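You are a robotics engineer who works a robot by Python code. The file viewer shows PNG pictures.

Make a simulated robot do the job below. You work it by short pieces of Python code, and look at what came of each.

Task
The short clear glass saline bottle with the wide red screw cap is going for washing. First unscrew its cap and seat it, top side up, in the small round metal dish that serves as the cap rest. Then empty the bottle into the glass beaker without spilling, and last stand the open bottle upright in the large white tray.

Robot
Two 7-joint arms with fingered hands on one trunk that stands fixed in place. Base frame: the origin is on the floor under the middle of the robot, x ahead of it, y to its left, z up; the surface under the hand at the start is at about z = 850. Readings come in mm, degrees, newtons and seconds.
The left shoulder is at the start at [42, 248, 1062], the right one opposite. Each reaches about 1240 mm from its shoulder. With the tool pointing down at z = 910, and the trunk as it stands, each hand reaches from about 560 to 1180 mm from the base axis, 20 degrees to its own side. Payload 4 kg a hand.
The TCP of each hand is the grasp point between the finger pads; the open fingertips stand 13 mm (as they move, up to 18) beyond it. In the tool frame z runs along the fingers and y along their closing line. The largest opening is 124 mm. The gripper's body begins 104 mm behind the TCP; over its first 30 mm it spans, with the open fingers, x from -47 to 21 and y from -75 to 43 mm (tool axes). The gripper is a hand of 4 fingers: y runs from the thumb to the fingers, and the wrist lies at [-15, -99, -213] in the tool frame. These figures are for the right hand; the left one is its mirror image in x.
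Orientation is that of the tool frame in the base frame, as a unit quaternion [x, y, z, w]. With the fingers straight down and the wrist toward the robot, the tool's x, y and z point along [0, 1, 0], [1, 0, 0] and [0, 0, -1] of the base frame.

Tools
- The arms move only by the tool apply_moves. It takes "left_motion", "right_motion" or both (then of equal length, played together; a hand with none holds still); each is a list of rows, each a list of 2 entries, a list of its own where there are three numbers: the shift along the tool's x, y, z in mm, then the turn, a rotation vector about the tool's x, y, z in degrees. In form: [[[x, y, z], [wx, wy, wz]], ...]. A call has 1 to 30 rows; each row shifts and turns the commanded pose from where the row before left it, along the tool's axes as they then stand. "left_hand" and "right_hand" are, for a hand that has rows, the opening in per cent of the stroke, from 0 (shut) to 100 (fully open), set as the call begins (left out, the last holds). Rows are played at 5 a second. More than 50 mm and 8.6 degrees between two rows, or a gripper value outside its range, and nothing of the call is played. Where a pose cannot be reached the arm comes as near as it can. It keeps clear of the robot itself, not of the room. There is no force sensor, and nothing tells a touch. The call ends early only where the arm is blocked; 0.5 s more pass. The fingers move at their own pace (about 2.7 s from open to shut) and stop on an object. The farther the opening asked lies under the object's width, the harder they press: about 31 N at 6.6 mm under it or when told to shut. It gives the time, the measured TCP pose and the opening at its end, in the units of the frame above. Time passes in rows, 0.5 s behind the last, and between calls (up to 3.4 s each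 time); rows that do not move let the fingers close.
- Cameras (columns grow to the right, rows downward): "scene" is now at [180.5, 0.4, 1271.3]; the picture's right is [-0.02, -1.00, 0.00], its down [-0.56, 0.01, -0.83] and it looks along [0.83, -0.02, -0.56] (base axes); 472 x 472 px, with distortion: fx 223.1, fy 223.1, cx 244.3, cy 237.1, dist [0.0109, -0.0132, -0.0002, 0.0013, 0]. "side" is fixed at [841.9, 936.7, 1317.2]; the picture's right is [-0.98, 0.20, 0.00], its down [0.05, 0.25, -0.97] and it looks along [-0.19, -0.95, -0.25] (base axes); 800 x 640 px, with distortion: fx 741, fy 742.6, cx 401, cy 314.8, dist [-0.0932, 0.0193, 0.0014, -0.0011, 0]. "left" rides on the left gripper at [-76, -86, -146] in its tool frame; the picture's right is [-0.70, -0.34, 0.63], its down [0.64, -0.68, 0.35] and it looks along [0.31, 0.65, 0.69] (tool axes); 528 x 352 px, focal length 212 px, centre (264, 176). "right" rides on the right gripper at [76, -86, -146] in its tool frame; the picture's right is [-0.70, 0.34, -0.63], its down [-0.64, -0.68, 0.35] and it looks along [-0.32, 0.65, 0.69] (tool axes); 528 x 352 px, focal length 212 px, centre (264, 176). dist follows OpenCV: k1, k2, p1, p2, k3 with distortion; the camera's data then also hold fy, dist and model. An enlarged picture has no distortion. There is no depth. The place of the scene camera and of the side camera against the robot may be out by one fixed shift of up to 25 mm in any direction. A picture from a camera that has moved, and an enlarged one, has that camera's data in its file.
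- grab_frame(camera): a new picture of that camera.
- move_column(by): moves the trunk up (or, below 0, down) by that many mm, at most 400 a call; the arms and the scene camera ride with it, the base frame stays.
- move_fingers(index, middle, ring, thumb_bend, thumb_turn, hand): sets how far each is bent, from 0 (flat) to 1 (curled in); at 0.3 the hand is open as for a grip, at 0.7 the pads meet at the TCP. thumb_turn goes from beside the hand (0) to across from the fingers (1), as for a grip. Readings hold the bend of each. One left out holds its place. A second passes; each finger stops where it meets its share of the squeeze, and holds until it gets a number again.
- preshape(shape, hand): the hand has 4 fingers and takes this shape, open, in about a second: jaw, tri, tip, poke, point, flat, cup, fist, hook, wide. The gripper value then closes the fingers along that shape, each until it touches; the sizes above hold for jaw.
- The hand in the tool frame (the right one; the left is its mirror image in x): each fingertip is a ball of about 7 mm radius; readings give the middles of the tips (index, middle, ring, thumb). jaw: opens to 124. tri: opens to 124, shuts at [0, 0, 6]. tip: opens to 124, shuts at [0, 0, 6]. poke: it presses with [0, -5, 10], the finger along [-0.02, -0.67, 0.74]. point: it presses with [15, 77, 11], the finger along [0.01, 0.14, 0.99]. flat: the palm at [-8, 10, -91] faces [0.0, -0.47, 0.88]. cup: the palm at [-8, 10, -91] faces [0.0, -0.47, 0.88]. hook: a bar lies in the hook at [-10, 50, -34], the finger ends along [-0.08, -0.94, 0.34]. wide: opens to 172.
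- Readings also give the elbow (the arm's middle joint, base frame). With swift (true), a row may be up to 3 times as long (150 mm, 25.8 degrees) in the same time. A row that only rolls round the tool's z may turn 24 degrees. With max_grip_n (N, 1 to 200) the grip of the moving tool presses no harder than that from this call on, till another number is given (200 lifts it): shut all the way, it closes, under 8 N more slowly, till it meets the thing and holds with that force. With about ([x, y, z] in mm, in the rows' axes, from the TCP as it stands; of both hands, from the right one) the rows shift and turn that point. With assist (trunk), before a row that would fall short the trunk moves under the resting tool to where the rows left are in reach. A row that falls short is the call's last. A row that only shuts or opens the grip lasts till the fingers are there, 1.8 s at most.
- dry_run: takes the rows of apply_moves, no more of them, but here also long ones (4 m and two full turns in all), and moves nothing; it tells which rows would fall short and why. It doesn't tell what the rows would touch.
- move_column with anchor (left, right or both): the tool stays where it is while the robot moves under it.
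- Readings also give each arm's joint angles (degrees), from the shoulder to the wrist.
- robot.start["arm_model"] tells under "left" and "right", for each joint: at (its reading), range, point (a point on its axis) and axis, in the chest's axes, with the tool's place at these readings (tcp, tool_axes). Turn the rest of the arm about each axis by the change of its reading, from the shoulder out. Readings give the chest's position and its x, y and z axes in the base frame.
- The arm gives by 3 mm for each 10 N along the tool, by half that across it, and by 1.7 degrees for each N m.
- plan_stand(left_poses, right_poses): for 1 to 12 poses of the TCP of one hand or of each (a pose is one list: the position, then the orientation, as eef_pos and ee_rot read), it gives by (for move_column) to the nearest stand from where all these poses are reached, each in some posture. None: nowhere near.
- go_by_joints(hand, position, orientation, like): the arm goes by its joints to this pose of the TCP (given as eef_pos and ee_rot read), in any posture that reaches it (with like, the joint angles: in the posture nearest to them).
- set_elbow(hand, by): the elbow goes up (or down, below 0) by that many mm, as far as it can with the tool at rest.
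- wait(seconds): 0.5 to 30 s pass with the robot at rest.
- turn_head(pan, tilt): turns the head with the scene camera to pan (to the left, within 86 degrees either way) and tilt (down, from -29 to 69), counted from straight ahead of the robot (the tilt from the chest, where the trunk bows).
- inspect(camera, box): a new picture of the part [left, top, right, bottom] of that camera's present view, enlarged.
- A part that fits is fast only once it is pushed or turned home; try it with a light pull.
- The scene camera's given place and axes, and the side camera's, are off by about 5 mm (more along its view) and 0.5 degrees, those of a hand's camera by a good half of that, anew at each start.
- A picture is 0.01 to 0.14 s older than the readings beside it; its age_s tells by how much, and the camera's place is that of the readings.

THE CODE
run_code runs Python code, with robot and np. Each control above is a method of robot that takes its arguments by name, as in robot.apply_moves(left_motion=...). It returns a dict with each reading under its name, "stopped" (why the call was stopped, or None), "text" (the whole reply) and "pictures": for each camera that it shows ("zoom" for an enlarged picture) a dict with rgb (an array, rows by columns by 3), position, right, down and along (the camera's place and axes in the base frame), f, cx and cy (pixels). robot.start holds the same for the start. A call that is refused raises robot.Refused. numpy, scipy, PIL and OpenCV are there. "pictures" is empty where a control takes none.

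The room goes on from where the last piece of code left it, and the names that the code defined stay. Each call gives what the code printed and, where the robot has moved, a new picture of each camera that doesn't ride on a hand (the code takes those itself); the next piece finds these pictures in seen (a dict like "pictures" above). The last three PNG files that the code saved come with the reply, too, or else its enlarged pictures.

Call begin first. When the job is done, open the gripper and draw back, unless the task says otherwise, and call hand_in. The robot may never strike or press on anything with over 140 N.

Request:
begin()

```text
The code runs in /workdir/runs/start0.
t: 0.0
left_eef_pos: [546.5, 403.2, 1254.1]
left_ee_rot: [0.707, 0.707, 0.0, 0.001]
left_gripper_width: 123.8
left_shape: jaw
left_bend: [0.3, 0.3, 0.3, 0.3, 0.98]
left_fingertips: [[-8.7, 68.9, 5.1], [8.8, 68.1, 5.1], [27.5, 69.8, 0.1], [-0.2, -68.9, 1.2]]
left_joint angles: [102.6, 62.6, -38.0, 115.7, 85.3, -115.6, 45.1]
left_elbow: [297.8, 698.7, 1109.1]
right_eef_pos: [836.7, -141.9, 1243.2]
right_ee_rot: [0.707, 0.707, 0.001, 0.0]
right_gripper_width: 123.8
right_shape: jaw
right_bend: [0.3, 0.3, 0.3, 0.3, 0.98]
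right_fingertips: [[8.3, 69.1, 5.0], [-8.0, 69.6, 4.4], [-25.6, 69.7, -1.0], [-0.3, -68.8, 0.8]]
right_joint angles: [115.5, 30.7, -68.5, 82.3, -108.9, 97.8, -133.0]
right_elbow: [481.3, -482.9, 1206.8]
trunk travel left (down, up): [-225.0, 253.0]
chest position: [7.9, 1.6, 1066.5]
chest axes: [[0.9874, -0.0005, -0.1583], [0.0002, 1.0, -0.0018], [0.1583, 0.0017, 0.9874]]
head pan, tilt: [-0.9, 25.3]
at 0 s; pictures: scene, side
```

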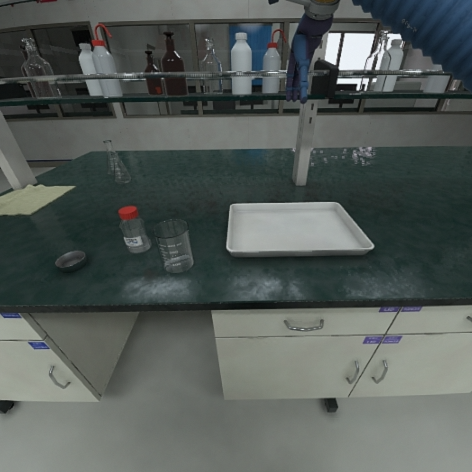

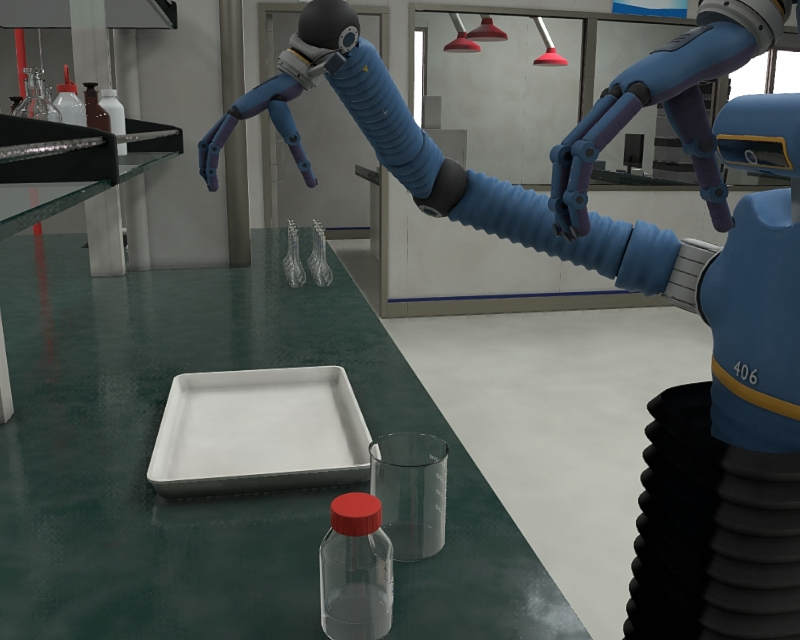

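```python
import json
print({k:(v if k not in('pictures','text') else '') for k,v in robot.start.items()})
for k,p in robot.start['pictures'].items(): print(k,{a:b for a,b in p.items() if a!='rgb'})
r1=robot.inspect(camera='scene',box=[40,180,220,300])
r2=robot.inspect(camera='side',box=[280,410,480,640])
print(r1['text']); print({a:b for a,b in r1['pictures']['zoom'].items() if a!='rgb'}, r1['pictures']['zoom']['rgb'].shape)
print({a:b for a,b in r2['pictures']['zoom'].items() if a!='rgb'})
```

```text
{'stopped': None, 'text': '', 't': 0.0, 'left_eef_pos': [546.5, 403.2, 1254.1], 'left_ee_rot': [0.707, 0.707, 0.0, 0.001], 'left_gripper_width': 123.8, 'left_shape': 'jaw', 'left_bend': [0.3, 0.3, 0.3, 0.3, 0.98], 'left_fingertips': [[-8.7, 68.9, 5.1], [8.8, 68.1, 5.1], [27.5, 69.8, 0.1], [-0.2, -68.9, 1.2]], 'left_joint angles': [102.6, 62.6, -38.0, 115.7, 85.3, -115.6, 45.1], 'left_elbow': [297.8, 698.7, 1109.1], 'right_eef_pos': [836.7, -141.9, 1243.2], 'right_ee_rot': [0.707, 0.707, 0.001, 0.0], 'right_gripper_width': 123.8, 'right_shape': 'jaw', 'right_bend': [0.3, 0.3, 0.3, 0.3, 0.98], 'right_fingertips': [[8.3, 69.1, 5.0], [-8.0, 69.6, 4.4], [-25.6, 69.7, -1.0], [-0.3, -68.8, 0.8]], 'right_joint angles': [115.5, 30.7, -68.5, 82.3, -108.9, 97.8, -133.0], 'right_elbow': [481.3, -482.9, 1206.8], 'trunk travel left (down, up)': [-225.0, 253.0], 'chest position': [7.9, 1.6, 1066.5], 'chest axes': [[0.9874, -0.0005, -0.1583], [0.0002, 1.0, -0.0018], [0.1583, 0.0017, 0.9874]], 'head pan, tilt': [-0.9, 25.3], 'pictures': '', 'arm_model': {'left': {'at': [102.64, 62.63, -38.02, 115.7, 85.27, -115.55, 45.13], 'range': [[-66.0, 170.0], [-23.0, 147.0], [-147.0, 147.0], [2.0, 144.0], [-164.0, 164.0], [-115.0, 115.0], [-172.0, 172.0]], 'point': [[34.0, 160.8, 1.6], [33.9, 246.1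, 1.8], [103.8, 384.7, 18.1], [279.8, 697.5, 88.7], [319.8, 623.7, 222.5], [361.2, 414.3, 469.4], [401.1, 414.4, 431.4]], 'axis': [[0.0003, -1.0, -0.0018], [-0.2241, -0.0018, 0.9746], [-0.4478, -0.888, -0.1046], [0.82, -0.3612, -0.4441], [-0.1271, 0.6415, -0.7565], [-0.4886, -0.7042, -0.5151], [-0.724, -0.0023, 0.6898]], 'slides': [False, False, False, False, False, False, False], 'tcp': [493.8, 399.9, 275.1], 'tool_axes': [[-0.0005, 1.0, 0.0029], [0.9866, 0.0, 0.163], [0.163, 0.003, -0.9866]]}, 'right': {'at': [115.55, 30.71, -68.47, 82.26, -108.94, 97.77, -133.04], 'range': [[-66.0, 170.0], [-23.0, 147.0], [-147.0, 147.0], [2.0, 144.0], [-164.0, 164.0], [-115.0, 115.0], [-172.0, 172.0]], 'point': [[34.0, -164.7, 1.0], [34.1, -250.0, 0.9], [154.8, -329.7, 59.2], [446.2, -486.5, 215.1], [529.6, -398.0, 315.7], [650.0, -162.0, 506.5], [689.8, -161.9, 468.5]], 'axis': [[0.0003, -1.0, -0.0018], [0.4361, 0.0017, -0.8999], [0.7739, -0.5111, 0.374], [-0.5742, -0.3171, 0.7548], [0.3689, 0.7228, 0.5843], [-0.505, 0.6836, -0.5269], [0.7233, 0.002, -0.6905]], 'slides': [False, False, False, False, False, False, False], 'tcp': [782.4, -146.5, 312.2], 'tool_axes': [[-0.0003, 1.0, 0.0026], [0.9868, -0.0001, 0.1621], [0.1621, 0.0026, -0.9868]]}}}
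scene {'position': array([1.8050e+02, 4.0000e-01, 1.2713e+03]), 'right': array([-0.0158, -0.9999,  0.0043]), 'down': array([-0.5648,  0.0054, -0.8252]), 'along': array([ 0.8251, -0.0155, -0.5648]), 'f': 223.1, 'cx': 244.3, 'cy': 237.1, 'fy': 223.1, 'dist': array([ 0.0109, -0.0132, -0.0002,  0.0013,  0.    ]), 'model': 'radial', 'age_s': 0.024}
right {'position': array([ 750.1,  -67.4, 1390.7]), 'right': array([ 0.3367, -0.6954,  0.6348]), 'down': array([-0.6839, -0.644 , -0.3427]), 'along': array([ 0.6472, -0.3188, -0.6924]), 'f': 211.7, 'cx': 264.0, 'cy': 176.0, 'age_s': 0.042}
left {'position': array([ 460.1,  329.5, 1401.3]), 'right': array([-0.3355, -0.6974, -0.6333]), 'down': array([-0.6822,  0.6435, -0.3471]), 'along': array([ 0.6496,  0.3157, -0.6917]), 'f': 211.7, 'cx': 264.0, 'cy': 176.0, 'age_s': 0.047}
side {'position': array([ 841.9,  936.7, 1317.2]), 'right': array([-0.9801,  0.1987,  0.    ]), 'down': array([ 0.0498,  0.2459, -0.968 ]), 'along': array([-0.1923, -0.9487, -0.2509]), 'f': 741.0, 'cx': 401.0, 'cy': 314.8, 'fy': 742.6, 'dist': array([-0.0932,  0.0193,  0.0014, -0.0011,  0.    ]), 'model': 'radial', 'age_s': 0.067}
2.61 times; it has an f, cx and cy of its own
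{'position': array([1.8050e+02, 4.0000e-01, 1.2713e+03]), 'right': array([-0.0158, -0.9999,  0.0043]), 'down': array([-0.5648,  0.0054, -0.8252]), 'along': array([ 0.8251, -0.0155, -0.5648]), 'f': 581.5, 'cx': 535.2, 'cy': 228.2, 'age_s': 0.024} (472, 472, 3)
{'position': array([ 841.9,  936.7, 1317.2]), 'right': array([-0.9801,  0.1987,  0.    ]), 'down': array([ 0.0498,  0.2459, -0.968 ]), 'along': array([-0.1923, -0.9487, -0.2509]), 'f': 2015.7, 'cx': 457.7, 'cy': -258.8, 'age_s': 0.067}
at 0 s; pictures: 002_zoom.png, 003_zoom.png
```

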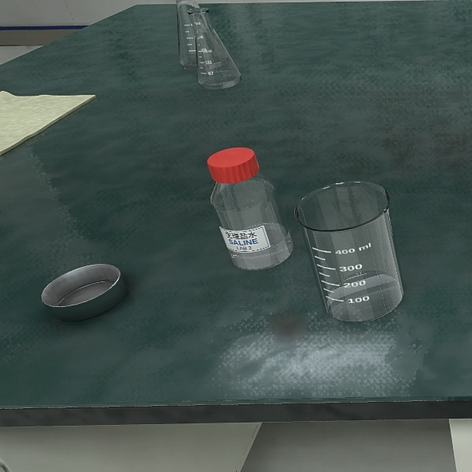

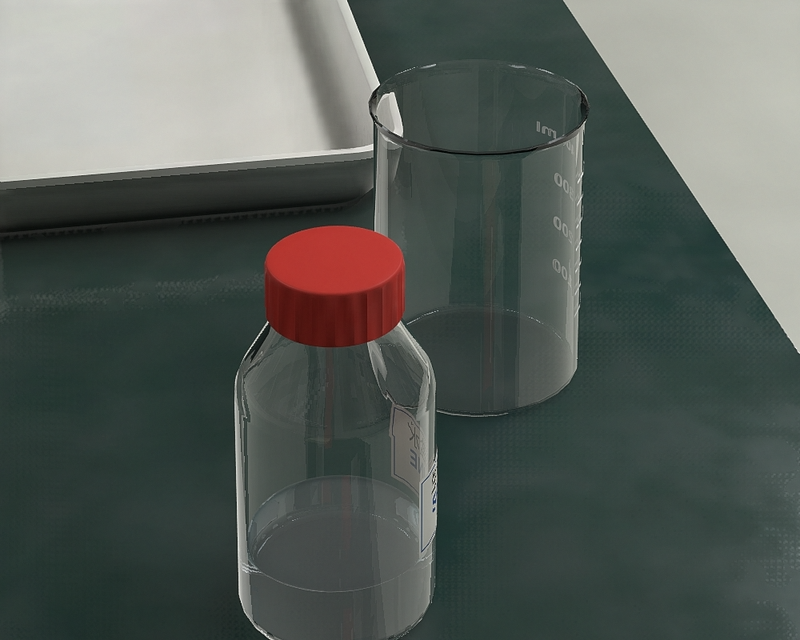

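```python
import cv2
from PIL import Image
from scipy.spatial.transform import Rotation as Rot
np.set_printoptions(precision=1,suppress=True)
def ray(p,u,v):
    if 'dist' in p:
        K=np.array([[p['f'],0,p['cx']],[0,p.get('fy',p['f']),p['cy']],[0,0,1]])
        x,y=cv2.undistortPoints(np.array([[[u,v]]],float),K,np.array(p['dist']))[0,0]
    else: x,y=(u-p['cx'])/p['f'],(v-p['cy'])/p['f']
    d=np.array(p['along'])+x*np.array(p['right'])+y*np.array(p['down'])
    return np.array(p['position'],float),d/np.linalg.norm(d)
def onz(p,u,v,z):
    o,d=ray(p,u,v); return o+d*(z-o[2])/d[2]
def proj(p,X):
    X=np.atleast_2d(X)-np.array(p['position'])
    c=np.stack([X@p['right'],X@p['down'],X@p['along']],1)
    if 'dist' in p:
        K=np.array([[p['f'],0,p['cx']],[0,p.get('fy',p['f']),p['cy']],[0,0,1]])
        return cv2.projectPoints(c,np.zeros(3),np.zeros(3),K,np.array(p['dist']))[0][:,0]
    return np.stack([p['cx']+p['f']*c[:,0]/c[:,2],p['cy']+p['f']*c[:,1]/c[:,2]],1)
def tri(*rs):
    A=np.zeros((3,3));b=np.zeros(3)
    for o,d in rs:
        M=np.eye(3)-np.outer(d,d);A+=M;b+=M@o
    X=np.linalg.solve(A,b)
    return X,[np.linalg.norm(np.cross(X-o,d)) for o,d in rs]
def save(p,name,s=1):
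    im=Image.fromarray(p['rgb'] if isinstance(p,dict) else p)
    if s!=1: im=im.resize((int(im.width*s),int(im.height*s)),Image.LANCZOS)
    im.save(name)
zs=r1['pictures']['zoom'];zd=r2['pictures']['zoom']
print('cap top',tri(ray(zs,231,158),ray(zd,335,260)))
print('beaker top',tri(ray(zs,342,205),ray(zd,479,107)))
print('beaker bot',tri(ray(zs,365,297),ray(zd,483,362)))
sc=robot.start['pictures']['scene'];sd=robot.start['pictures']['side']
for a,b in [((230,205),(176,376)),((227,251),(147,482)),]:
    pass
for uv in [(230,204),(227,251),(374,247),(336,203)]: print('tray',onz(sc,*uv,875))
for uv in [(176,375),(148,480),(375,465),(342,367)]: print('tray sd',onz(sd,*uv,875))
print('dish',onz(zs,81,285,868),onz(zs,41,296,868),onz(zs,121,274,868))
save(robot.start['pictures']['left'],'l.png',1.5);save(robot.start['pictures']['right'],'r.png',1.5)
```

```text
cap top (array([758.6, 323.7, 973.7]), [np.float64(2.191882306748689), np.float64(2.19188230674861)])
beaker top (array([679.6, 184.8, 960.5]), [np.float64(1.2518029775043844), np.float64(1.2518029775041526)])
beaker bot (array([677.1, 180.8, 839.9]), [np.float64(0.578571058516645), np.float64(0.5785710585167246)])
tray [995.1  43.2 875. ]
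tray [689.   40.5 875. ]
tray [ 703.9 -392.7  875. ]
tray [1000.4 -385.6  875. ]
tray sd [ 991.7 -389.6  875. ]
tray sd [991.   29.7 875. ]
tray sd [695.8  41.2 875. ]
tray sd [ 688.4 -376.5  875. ]
dish [666.8 476.6 868. ] [649.3 507.  868. ] [685.1 444.7 868. ]
at 0 s; pictures: l.png, r.png
```

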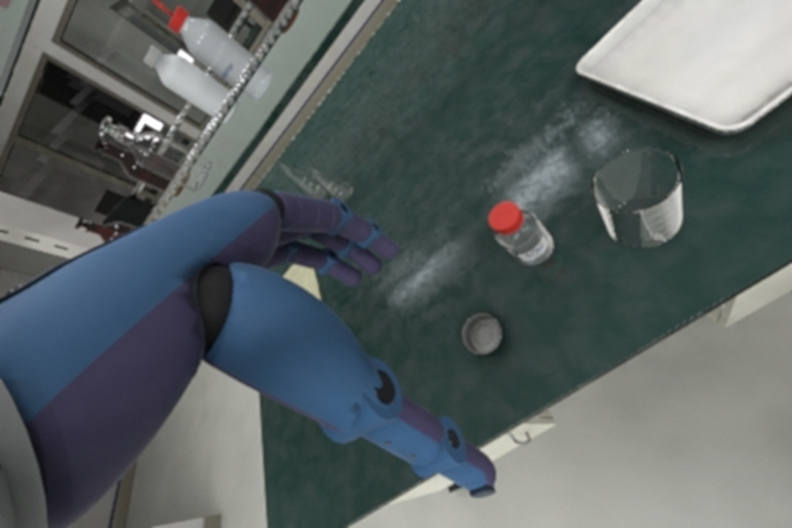

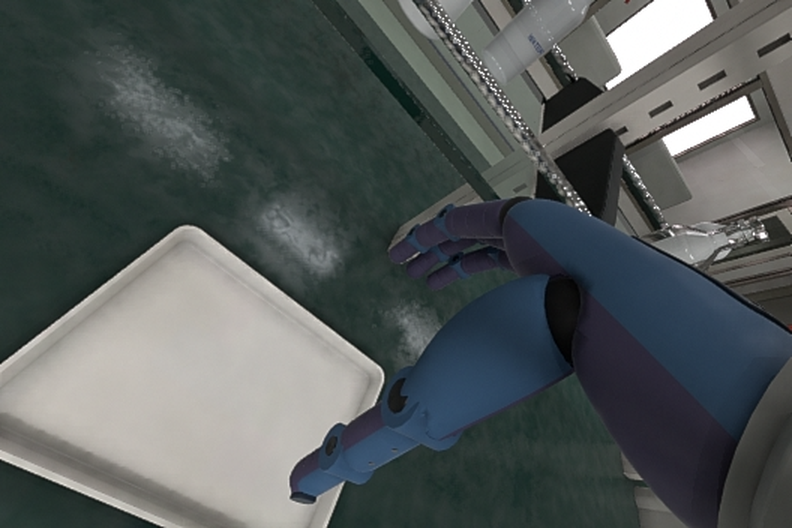

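```python
a=robot.inspect(camera='left',box=[300,85,470,250])['pictures']['zoom']
b=robot.inspect(camera='side',box=[180,90,340,210])['pictures']['zoom']
c=robot.inspect(camera='side',box=[530,130,760,260])['pictures']['zoom']
S=robot.start
def tips(S,h):
    R=Rot.from_quat(S[h+'_ee_rot']).as_matrix()
    return np.array(S[h+'_eef_pos'])+np.array(S[h+'_fingertips'])@R.T
def mark(p,X,name,col=(255,255,0),s=1):
    im=np.ascontiguousarray(p['rgb'].copy())
    if s!=1: im=cv2.resize(im,None,fx=s,fy=s,interpolation=cv2.INTER_CUBIC)
    for u,v in proj(p,X):
        if abs(u)<5000 and abs(v)<5000: cv2.circle(im,(int(round((u+.5)*s-.5)),int(round((v+.5)*s-.5))),2,col,-1)
    Image.fromarray(im).save(name)
save(a,'a.png',2); mark(b,tips(S,'right'),'b.png'); mark(c,tips(S,'left'),'c.png')
print(proj(b,tips(S,'right')),proj(c,tips(S,'left')), a['f'])
```

```text
[[123.3 484.3]
 [124.6 478. ]
 [126.4 454.8]
 [612.4 461. ]] [[ 58.7 390.4]
 [ 91.9 399.4]
 [120.1 387.1]
 [613.  365.7]] 451.6
at 0 s; pictures: a.png, b.png, c.png
```

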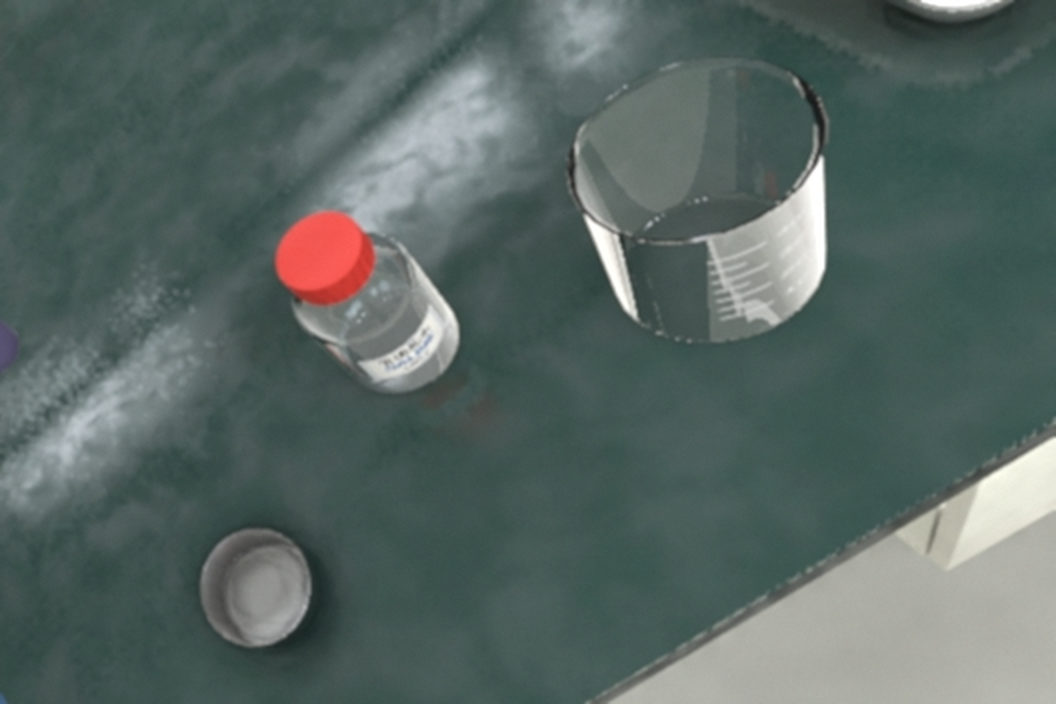

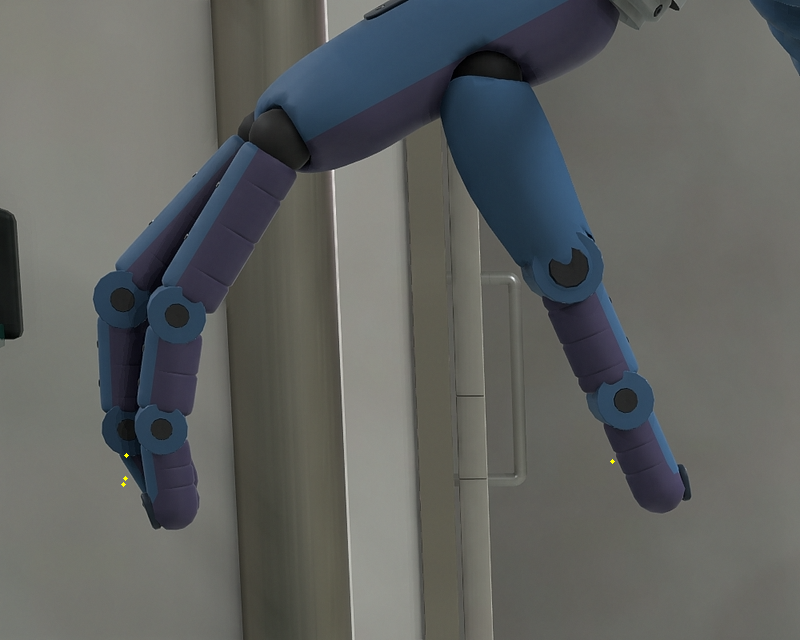

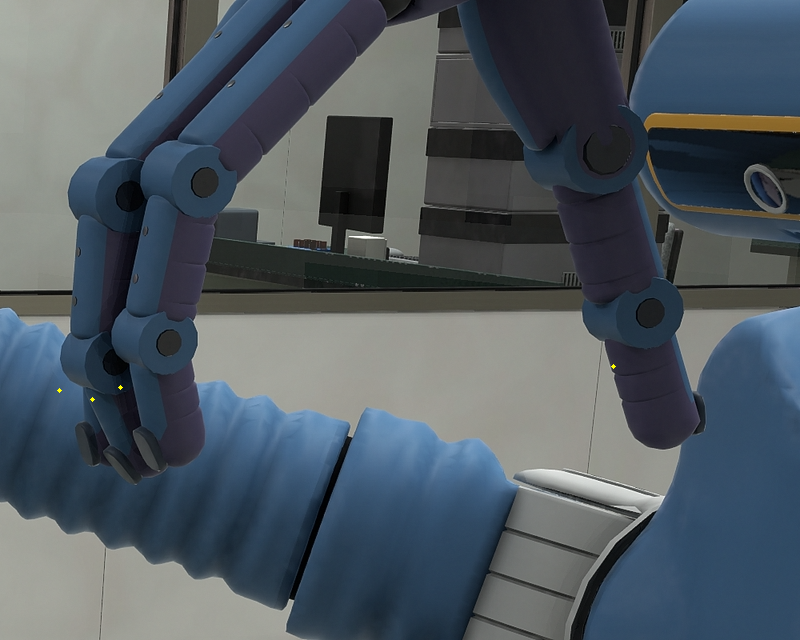

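```python
print('cap',onz(a,160.5,125.5,984),'beaker top',onz(a,349,75,970),'dish',onz(a,128,293.5,870))
print('r hand cam tray', [onz(S['pictures']['right'],u/1.5,v/1.5,880) for u,v in [(187,226),(384,372)]])
print('l hand cam tray', [onz(S['pictures']['left'],u/1.5,v/1.5,880) for u,v in [(576,68),(735,131)]])
# sizes
def width(p,u1,u2,X): 
    return (u2-u1)*((np.array(X)-p['position'])@p['along'])/p['f']
print('cap d',width(zd,265,405,[758.6,323.7,973.7]),'body',width(zd,235,437,[758.6,323.7,925]),width(zd,238,436,[758.6,323.7,865]),'beaker',width(zd,369,589,[679.6,184.8,960]))
for z in range(835,980,5): print(z+10, proj(zd,[758.6,323.7,z]),proj(zd,[758.6+5,323.7+24,z]),proj(zd,[758.6+7,323.7+34,z]))
```

```text
cap [771.4 319.4 984. ] beaker top [689.3 176.4 970. ] dish [691.3 481.5 870. ]
r hand cam tray [array([992.5,  35.7, 880. ]), array([ 996.5, -381. ,  880. ])]
l hand cam tray [array([1008.9,   32.3,  880. ]), array([706.2,  31.7, 880. ])]
cap d 47.49011142531131 body 69.74593607183608 69.84356633427593 beaker 91.0428367316565
845 [[345.  616.1]] [[340.8 663.8]] [[339.2 684.7]]
850 [[344.8 604. ]] [[340.6 651.4]] [[339.  672.1]]
855 [[344.6 591.9]] [[340.4 639. ]] [[338.8 659.5]]
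860 [[344.4 579.8]] [[340.2 626.5]] [[338.6 646.9]]
865 [[344.2 567.6]] [[340. 614.]] [[338.3 634.2]]
870 [[344.  555.3]] [[339.7 601.4]] [[338.1 621.5]]
875 [[343.8 543. ]] [[339.5 588.8]] [[337.9 608.7]]
880 [[343.6 530.7]] [[339.3 576.1]] [[337.7 595.9]]
885 [[343.4 518.3]] [[339.1 563.4]] [[337.4 583. ]]
890 [[343.2 505.9]] [[338.9 550.6]] [[337.2 570.1]]
895 [[343.  493.5]] [[338.7 537.8]] [[337.  557.2]]
900 [[342.8 481. ]] [[338.4 524.9]] [[336.8 544.2]]
905 [[342.6 468.4]] [[338.2 512. ]] [[336.5 531.1]]
910 [[342.4 455.8]] [[338.  499.1]] [[336.3 518. ]]
915 [[342.2 443.2]] [[337.8 486.1]] [[336.1 504.8]]
920 [[342.  430.5]] [[337.6 473. ]] [[335.9 491.6]]
925 [[341.8 417.8]] [[337.3 459.9]] [[335.6 478.4]]
930 [[341.6 405. ]] [[337.1 446.8]] [[335.4 465.1]]
935 [[341.4 392.2]] [[336.9 433.6]] [[335.2 451.7]]
940 [[341.2 379.3]] [[336.7 420.3]] [[334.9 438.3]]
945 [[341.  366.4]] [[336.4 407.1]] [[334.7 424.8]]
950 [[340.8 353.4]] [[336.2 393.7]] [[334.5 411.3]]
955 [[340.5 340.4]] [[336.  380.3]] [[334.2 397.8]]
960 [[340.3 327.4]] [[335.7 366.9]] [[334.  384.1]]
965 [[340.1 314.3]] [[335.5 353.4]] [[333.8 370.5]]
970 [[339.9 301.1]] [[335.3 339.8]] [[333.5 356.8]]
975 [[339.7 287.9]] [[335.1 326.2]] [[333.3 343. ]]
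980 [[339.5 274.7]] [[334.8 312.6]] [[333.  329.2]]
985 [[339.3 261.4]] [[334.6 298.9]] [[332.8 315.3]]
at 0 s; pictures: none, as the robot has not moved
```

```python
st=dict(robot.start)
def upd(r):
    for k,v in r.items():
        if k not in('pictures','text'): st[k]=v
    if r.get('stopped'): print('STOPPED',r['stopped'])
    return r
def pose(h): return np.array(st[h+'_eef_pos'],float),Rot.from_quat(st[h+'_ee_rot'])
def show(h):
    p,R=pose(h);M=R.as_matrix()
    print(h,'t',st['t'],'pos',p,'z',np.round(M[:,2],3).tolist(),'y',np.round(M[:,1],3).tolist(),'w',st[h+'_gripper_width'],'q',st[h+'_joint angles'],'elb',st[h+'_elbow'])
def rows_between(p0,R0,p1,R1,v=40,w=7.5,n=None):
    rv=(R0.inv()*R1).as_rotvec()
    if n is None: n=int(max(1,np.ceil(np.linalg.norm(p1-p0)/v),np.ceil(np.degrees(np.linalg.norm(rv))/w)))
    out=[];R=R0;dR=Rot.from_rotvec(rv/n)
    for i in range(n):
        out.append([R.inv().apply((p1-p0)/n).tolist(),np.degrees(rv/n).tolist()]);R=R*dR
    return out
def path_rows(p0,R0,wps,v=40,w=7.5):
    out=[]
    for p1,R1 in wps:
        p1=np.array(p1,float);out+=rows_between(p0,R0,p1,R1,v,w);p0,R0=p1,R1
    return out
def play(h,rows,hand=None,**kw):
    r=None
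    for i in range(0,len(rows),30):
        k={h+'_motion':rows[i:i+30]}
        if hand is not None and i==0:k[h+'_hand']=hand
        r=upd(robot.apply_moves(**k,**kw))
        if r.get('stopped'):break
    return r
def goto(h,p1,R1=None,v=40,w=7.5,hand=None,**kw):
    p0,R0=pose(h)
    if R1 is None:R1=R0
    r=play(h,path_rows(p0,R0,[(p1,R1)],v,w),hand,**kw);show(h);return r
def dry(h,wps,v=1000,w=90):
    p0,R0=pose(h)
    r=robot.dry_run(**{h+'_motion':path_rows(p0,R0,wps,v,w)});print(r['text']);return r
def Rdown(az):  # fingers down, tool y at azimuth az
    a=np.radians(az);y=np.array([np.cos(a),np.sin(a),0]);z=np.array([0,0,-1.]);return Rot.from_matrix(np.stack([np.cross(y,z),y,z],1))
def Rside(az,pitch,h='right'):
    a=np.radians(az);t=np.radians(pitch)
    z=np.array([np.cos(a)*np.cos(t),np.sin(a)*np.cos(t),-np.sin(t)])
    x=np.array([np.cos(a)*np.sin(t),np.sin(a)*np.sin(t),np.cos(t)])*(1 if h=='right' else -1)
    return Rot.from_matrix(np.stack([x,np.cross(z,x),z],1))
B=np.array([771,319.5,984.]);K=np.array([689,177,970.])
Rg=Rside(130,15)
pg=np.array([B[0],B[1],908])
r=dry('right',[([830,50,1100],Rg),(pg-Rg.apply([0,0,130]),Rg),(pg,Rg)])
print({k:v for k,v in r.items() if k!='text'})
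for az in (-120,-90,-45,0,45,90,120): 
    print(az);dry('left',[([B[0],B[1],1100],Rdown(0)),([B[0],B[1],975],Rdown(az))])
print(onz(sc,100,306,840),onz(sc,400,301,840))
```

```text
every row is in reach
right fingertips at the last pose, as now bent (base frame): [[817.0, 367.0, 916.0], [820.0, 364.0, 900.0], [827.0, 357.0, 885.0], [715.0, 274.0, 910.0]]
{'stopped': None, 'every row is in reach': '', 'right fingertips at the last pose, as now bent (base frame)': [[817.0, 367.0, 916.0], [820.0, 364.0, 900.0], [827.0, 357.0, 885.0], [715.0, 274.0, 910.0]], 'pictures': {}}
-120
every row is in reach
left fingertips at the last pose, as now bent (base frame): [[727.0, 264.0, 970.0], [742.0, 256.0, 970.0], [756.0, 246.0, 975.0], [803.0, 380.0, 974.0]]
-90
every row is in reach
left fingertips at the last pose, as now bent (base frame): [[761.0, 251.0, 970.0], [778.0, 251.0, 970.0], [795.0, 250.0, 975.0], [769.0, 389.0, 974.0]]
-45
every row is in reach
left fingertips at the last pose, as now bent (base frame): [[812.0, 266.0, 970.0], [824.0, 278.0, 970.0], [837.0, 289.0, 975.0], [720.0, 369.0, 974.0]]
0
every row is in reach
left fingertips at the last pose, as now bent (base frame): [[838.0, 312.0, 970.0], [838.0, 329.0, 970.0], [839.0, 346.0, 975.0], [700.0, 320.0, 974.0]]
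45
every row is in reach
left fingertips at the last pose, as now bent (base frame): [[823.0, 363.0, 970.0], [811.0, 375.0, 970.0], [800.0, 388.0, 975.0], [720.0, 271.0, 974.0]]
90
every row is in reach
left fingertips at the last pose, as now bent (base frame): [[777.0, 389.0, 970.0], [760.0, 389.0, 970.0], [743.0, 390.0, 975.0], [769.0, 251.0, 974.0]]
120
every row is in reach
left fingertips at the last pose, as now bent (base frame): [[741.0, 384.0, 970.0], [726.0, 375.0, 970.0], [711.0, 368.0, 975.0], [803.0, 260.0, 974.0]]
[527.1 332.5 840. ] [ 533.6 -382.8  840. ]
at 0 s; pictures: scene, side
```

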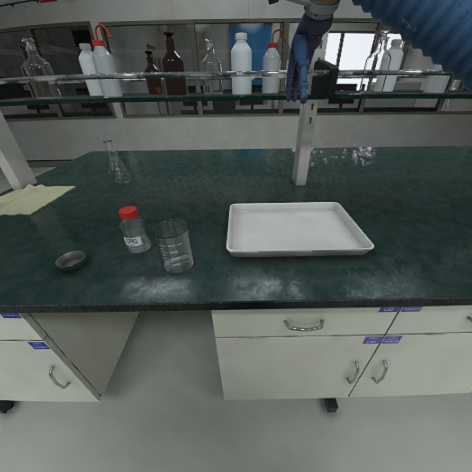

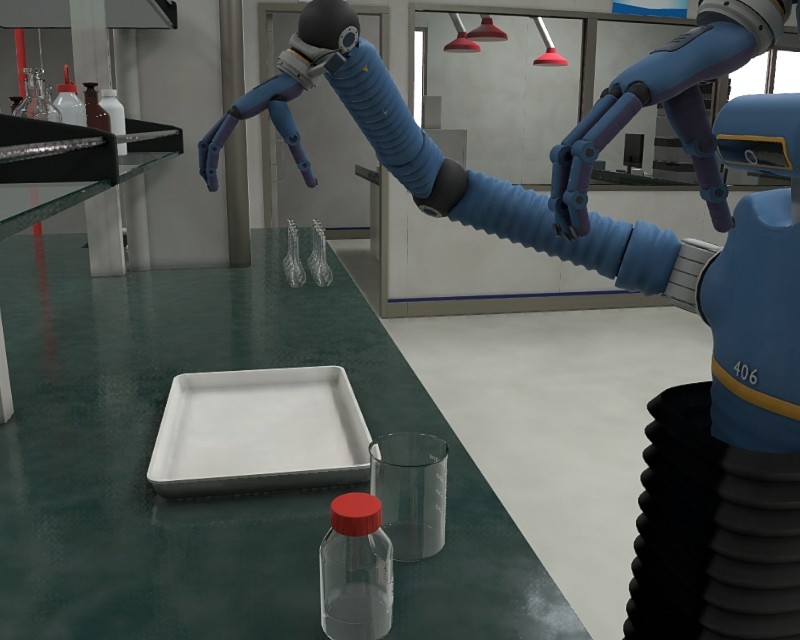

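```python
def plane(p,uv1,uv2):
    o,d1=ray(p,*uv1);_,d2=ray(p,*uv2);n=np.cross(d1,d2);return o,n/np.linalg.norm(n)
o,n=plane(sc,(20,104),(280,98))
for uv in [(2,235),(112,186),(180,155)]:
    oo,d=ray(sd,*uv);print('shelf edge',oo+d*((o-oo)@n)/(d@n)+[12,0,10])
robot.preshape(shape='tri',hand='left')
goto('left',[735,330,1090],Rdown(0))
print(st['left_fingertips'],st['left_shape'])
L1=robot.grab_frame(camera='left')['pictures']['left']
mark(L1,[B,K,[691,481,870]],'a.png',s=2)
```

```text
shelf edge [1070.5  253.2 1236.8]
shelf edge [1047.4 -169.1 1244.7]
shelf edge [1015.1 -910.3 1258.1]
left t 3.7 pos [ 732.9  332.2 1091.5] z [0.0, -0.003, -1.0] y [1.0, 0.0, 0.0] w 123.8 q [96.0, 55.9, -56.3, 108.7, 69.5, -95.6, 45.3] elb [360.5, 662.2, 1066.7]
[[-9.0, 68.9, 5.3], [8.8, 68.1, 5.1], [22.5, -9.8, -65.5], [-0.2, -68.9, 1.2]] tri
at 4 s; pictures: scene, side, a.png
```

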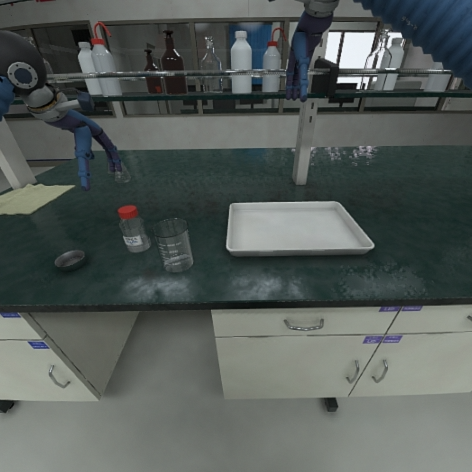

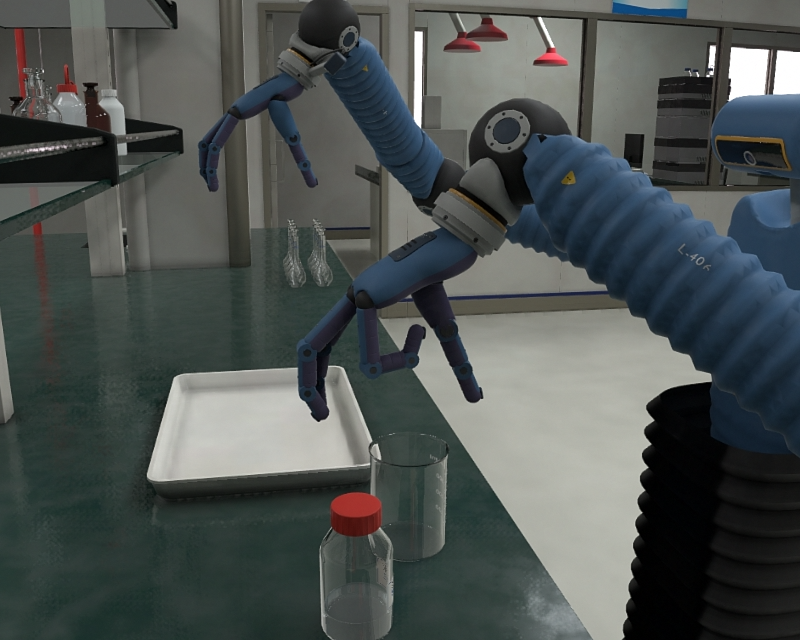

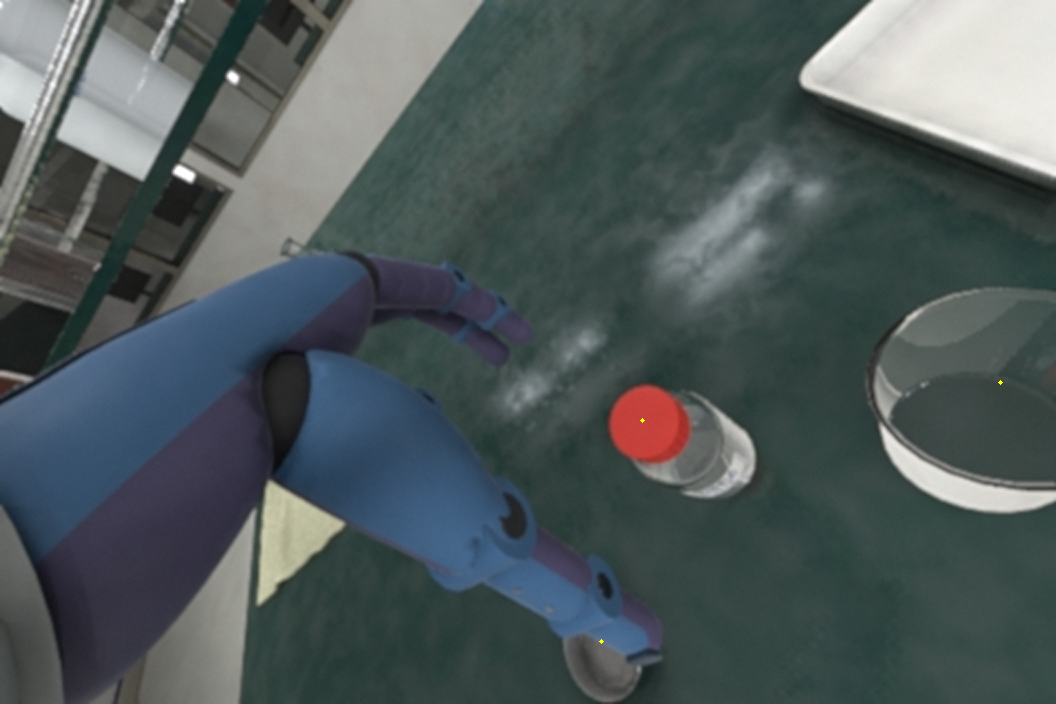

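```python
def zoom(cam,X,half,asp=None):
    p=robot.grab_frame(camera=cam)['pictures'][cam]
    u,v=proj(p,X)[0];H,W=p['rgb'].shape[:2]
    hx=half*W/H
    u=min(max(u,hx),W-hx);v=min(max(v,half),H-half)
    return robot.inspect(camera=cam,box=[int(u-hx),int(v-half),int(u+hx),int(v+half)])['pictures']['zoom']
def grid(ims,name,cols=2,s=1):
    ims=[i['rgb'] if isinstance(i,dict) else i for i in ims]
    H=max(i.shape[0] for i in ims);W=max(i.shape[1] for i in ims);rows=(len(ims)+cols-1)//cols
    G=np.zeros((H*rows,W*cols,3),np.uint8)
    for k,i in enumerate(ims):G[(k//cols)*H:(k//cols)*H+i.shape[0],(k%cols)*W:(k%cols)*W+i.shape[1]]=i
    save(G,name,s)
V={}
V['cap0']=zoom('left',B-[0,0,30],45)
goto('left',[735,380,1070],Rdown(-70))
V['full1']=robot.grab_frame(camera='left')['pictures']['left']
V['cap1']=zoom('left',B-[0,0,30],50);V['dish1']=zoom('left',[685,485,865],35);V['bk1']=zoom('left',K-[0,0,40],50)
goto('left',[700,400,1070],Rdown(20))
goto('left',[660,500,1010],Rdown(0))
V['full2']=robot.grab_frame(camera='left')['pictures']['left']
V['dish2']=zoom('left',[685,485,865],35);V['cap2']=zoom('left',B-[0,0,30],60)
grid([V[k] for k in('cap0','cap1','cap2','bk1')],'a.png');grid([V[k] for k in('dish1','dish2','full1','full2')],'b.png')
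```

```text
left t 6.1 pos [ 734.3  379.3 1069.9] z [-0.002, -0.0, -1.0] y [0.337, -0.941, -0.0] w 123.8 q [87.7, 56.3, -47.7, 93.4, 106.0, -92.0, -30.4] elb [350.2, 665.9, 1027.0]
left t 9.2 pos [ 700.6  400.2 1070.3] z [0.0, 0.007, -1.0] y [0.937, 0.351, 0.003] w 123.8 q [94.8, 62.0, -56.8, 113.3, 63.6, -102.9, 60.6] elb [313.0, 692.1, 1059.2]
left t 10.3 pos [ 659.9  500.  1008.2] z [0.001, -0.001, -1.0] y [1.0, -0.003, 0.001] w 123.8 q [84.3, 78.4, -53.8, 115.0, 75.3, -80.5, 34.4] elb [177.7, 751.4, 1049.5]
at 10 s; pictures: scene, side, a.png, b.png
```

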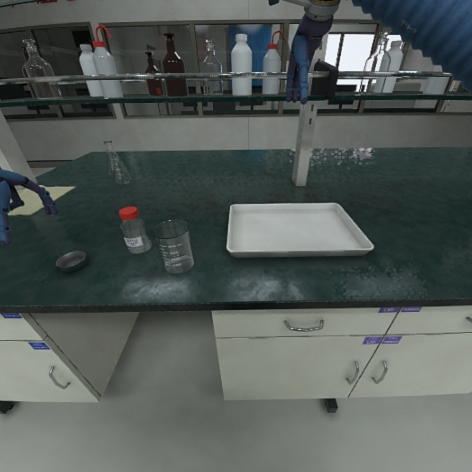

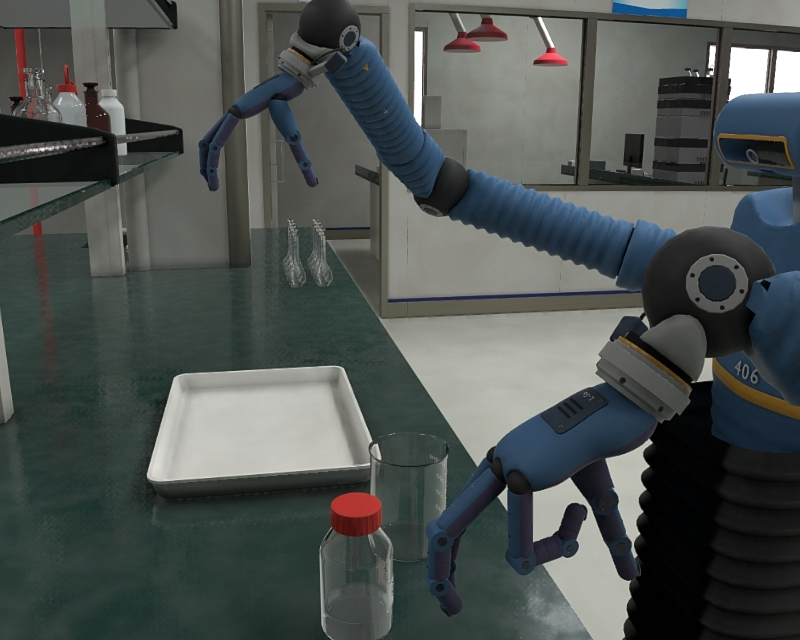

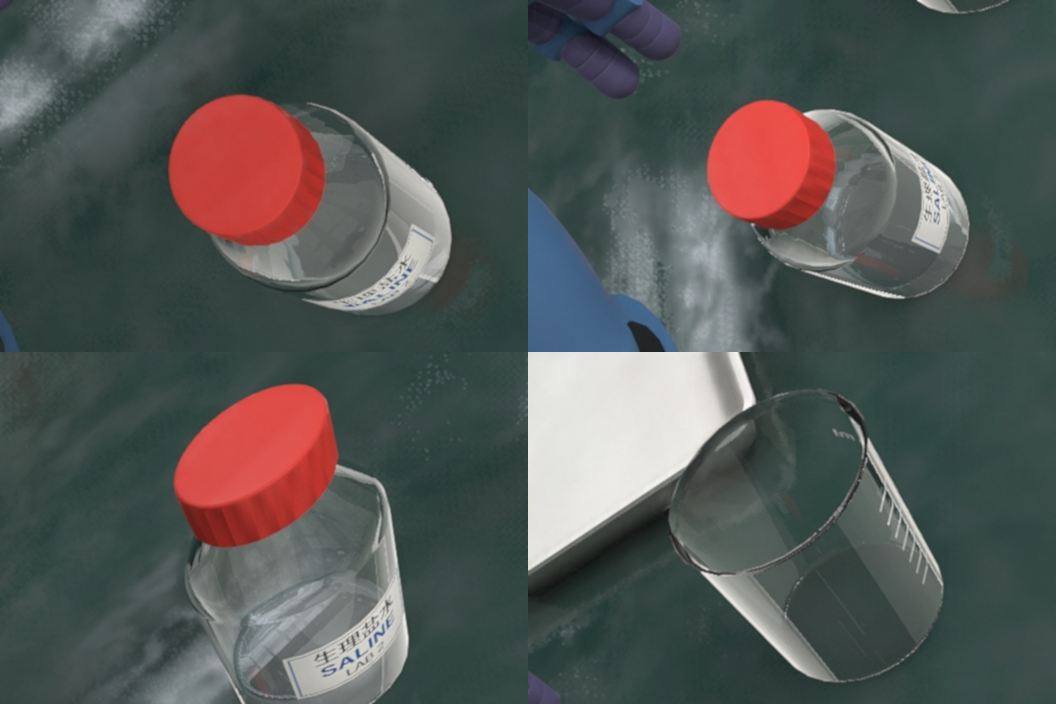

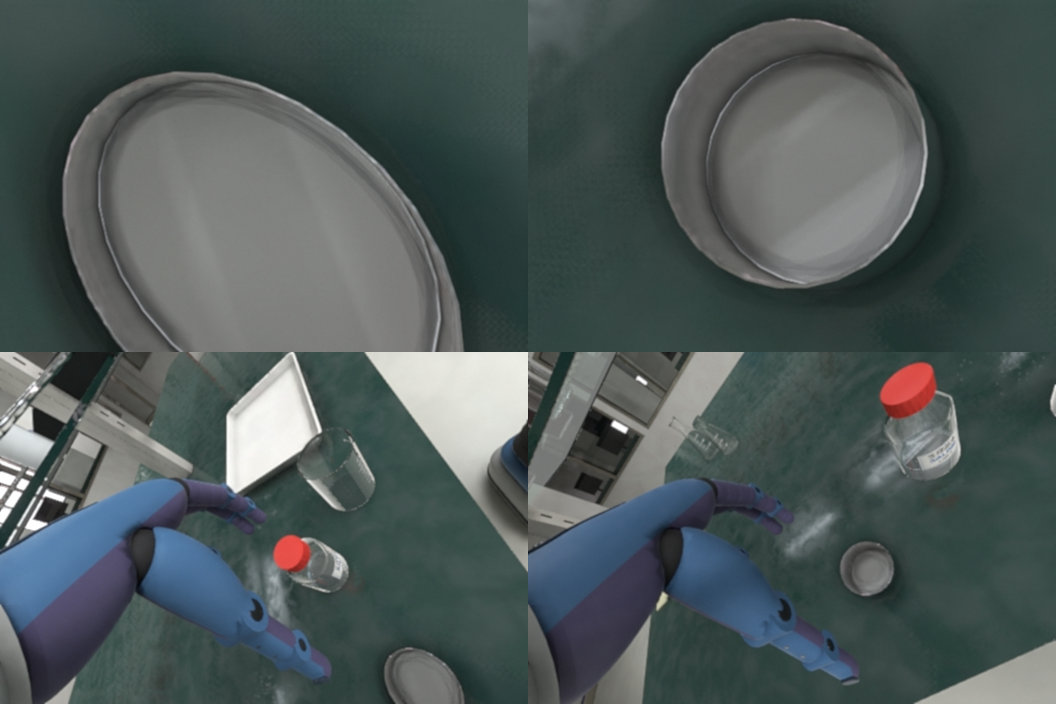

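```python
from scipy.optimize import least_squares
def redmask(p):
    im=p['rgb'].astype(int);m=((im[...,0]>im[...,1]*1.7)&(im[...,0]>im[...,2]*1.7)&(im[...,0]>70)).astype(np.uint8)
    return cv2.morphologyEx(m,cv2.MORPH_OPEN,np.ones((3,3)))
def redcontour(p):
    cs,_=cv2.findContours(redmask(p),cv2.RETR_EXTERNAL,cv2.CHAIN_APPROX_NONE);return max(cs,key=cv2.contourArea)[:,0].astype(float)
TH=np.linspace(0,2*np.pi,120,endpoint=False)
def circ(c,r): return np.array(c)+r*np.stack([np.cos(TH),np.sin(TH),0*TH],1)
DIRS=np.stack([np.cos(TH[::3]),np.sin(TH[::3])],1)
def capres(x,p,C):
    P=proj(p,np.vstack([circ(x[:3],x[3]-.7),circ(x[:3]-[0,0,1.2],x[3]),circ(x[:3]-[0,0,x[4]],x[3])]))
    sc_=((x[:3]-p['position'])@p['along'])/p['f']
    return ((P@DIRS.T).max(0)-(C@DIRS.T).max(0)-.5)*sc_
def fitcap(ps,x0):
    Cs=[redcontour(p) for p in ps]
    f=least_squares(lambda x:np.concatenate([capres(x,p,C) for p,C in zip(ps,Cs)]),x0);return f.x,np.std(f.fun)
print(fitcap([a,V['cap0'],V['cap1'],V['cap2']],[*B,24,19]))
print('fixed cams',fitcap([zs,zd],[*B,24,19]))
for k in('cap0','cap1','cap2'):
    C=redcontour(V[k]);f=least_squares(lambda x:capres(np.array([x[0],x[1],984,23.8,19]),V[k],C),B[:2]);print(k,f.x,np.std(f.fun))
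def fitcirc(obs,x0):
    def res(x):
        return np.array([np.linalg.norm(onz(p,u,v,x[2])[:2]-x[:2])-x[3] for p,pts in obs for u,v in pts])
    f=least_squares(res,x0);return f.x,np.std(f.fun)
d1=[(63,200),(75,140),(110,94),(185,71),(270,88),(340,128),(400,187),(455,280),(80,290),(110,345)]
d2=[(u-528,v) for u,v in [(662,155),(690,70),(790,18),(880,48),(927,150),(900,232),(800,287),(700,245)]]
d0=[(u/2,v/2) for u,v in [(200,590),(255,528),(312,588),(255,647),(215,547),(296,545),(296,630),(216,630)]]
print('dish',fitcirc([(V['dish1'],d1),(V['dish2'],d2),(a,d0)],[685,485,870,35]))
b1=[(u-528,v-352) for u,v in [(668,520),(690,462),(750,407),(815,389),(858,410),(868,448),(835,520),(770,564),(720,575),(682,560)]]
b0=[(u/2,v/2) for u,v in [(568,170),(600,105),(720,57),(800,75),(829,125),(790,198),(665,243),(600,226)]]
b2=[(u/2,v/2) for u,v in [(866,380),(900,320),(1000,287),(900,445),(1030,487)]]
print('beaker',fitcirc([(V['bk1'],b1),(a,b0),(L1,b2)],[*K,45]))
```

```text
(array([769.1, 320.1, 987.5,  24.1,  19. ]), np.float64(1.135737493840447))
fixed cams (array([759.1, 324.6, 975.7,  23.9,  19.9]), np.float64(1.557207197005534))
cap0 [769.7 319.6] 0.115980266351518
cap1 [769.5 319.9] 0.14922530715250548
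cap2 [772.8 317.5] 0.17933666757429154
dish (array([687.9, 480.1, 879.3,  36. ]), np.float64(1.1389081573675726))
beaker (array([689.9, 178.8, 971.4,  46. ]), np.float64(1.3363396376493375))
at 10 s; pictures: none, as the robot has not moved
```

```python
def corr(p,e):
    M=np.stack([p['right'],p['down'],p['along']],1);q=dict(p)
    q['position']=np.array(p['position'])+M@e[:3]
    M2=M@Rot.from_rotvec(np.radians(e[3:6])).as_matrix()
    q['right'],q['down'],q['along']=M2.T;return q
capv=[a,V['cap0'],V['cap1'],V['cap2']];capC=[redcontour(p) for p in capv]
dobs=[(V['dish1'],d1),(V['dish2'],d2),(a,d0)];bobs=[(V['bk1'],b1),(a,b0),(L1,b2)]
def cres(x,obs,e): return np.array([np.linalg.norm(onz(corr(p,e),u,v,x[2])[:2]-x[:2])-x[3] for p,pts in obs for u,v in pts])
def res(x):
    e=x[:6]
    return np.concatenate([*[capres(x[6:11],corr(p,e),C)*.5 for p,C in zip(capv,capC)],cres(x[11:15],dobs,e),cres(x[15:19],bobs,e),e[:3]/3*.7,e[3:]/.3*.7])
f=least_squares(res,[0]*6+[*B,24,19,688,480,875,36,*K,45]);print(np.round(f.x,2).tolist(),np.std(f.fun))
eL=f.x[:6]
```

```text
[-3.33, 0.54, 2.65, 0.04, 0.45, 0.48, 769.68, 321.29, 986.68, 23.94, 19.19, 692.89, 483.72, 868.26, 37.24, 689.53, 180.3, 970.39, 45.94] 0.3361435789333037
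at 10 s; pictures: none, as the robot has not moved
```

```python
B=np.array([769.7,321.3,986.7]);D=np.array([692.9,483.7,868.3]);K=np.array([689.5,180.3,970.4]);OFF=np.array([10.6,-3.3,11])
def fix(p): q=dict(p);q['position']=np.array(p['position'])+OFF;return q
Rg=Rside(130,20);pg=np.array([B[0],B[1],912.])
pre=pg-Rg.apply([0,0,130])
goto('left',[660,500,1100],Rdown(0))
dry('right',[([830,150,1120],Rg),(pre,Rg),(pg,Rg)])
goto('right',[830,150,1120],Rg)
```

```text
left t 11.4 pos [ 660.2  499.4 1099.3] z [-0.001, 0.001, -1.0] y [1.0, -0.001, -0.001] w 123.8 q [90.5, 73.8, -49.9, 110.5, 78.0, -90.4, 32.3] elb [212.0, 740.7, 1068.2]
every row is in reach
right fingertips at the last pose, as now bent (base frame): [[817.0, 370.0, 919.0], [821.0, 366.0, 904.0], [828.0, 358.0, 889.0], [716.0, 277.0, 913.0]]
right t 14.9 pos [ 831.3  149.8 1121.7] z [-0.603, 0.721, -0.342] y [0.766, 0.643, 0.004] w 123.8 q [83.0, 11.5, -43.7, 68.8, -71.1, 67.4, -148.3] elb [542.1, -326.7, 954.6]
at 15 s; pictures: scene, side
```

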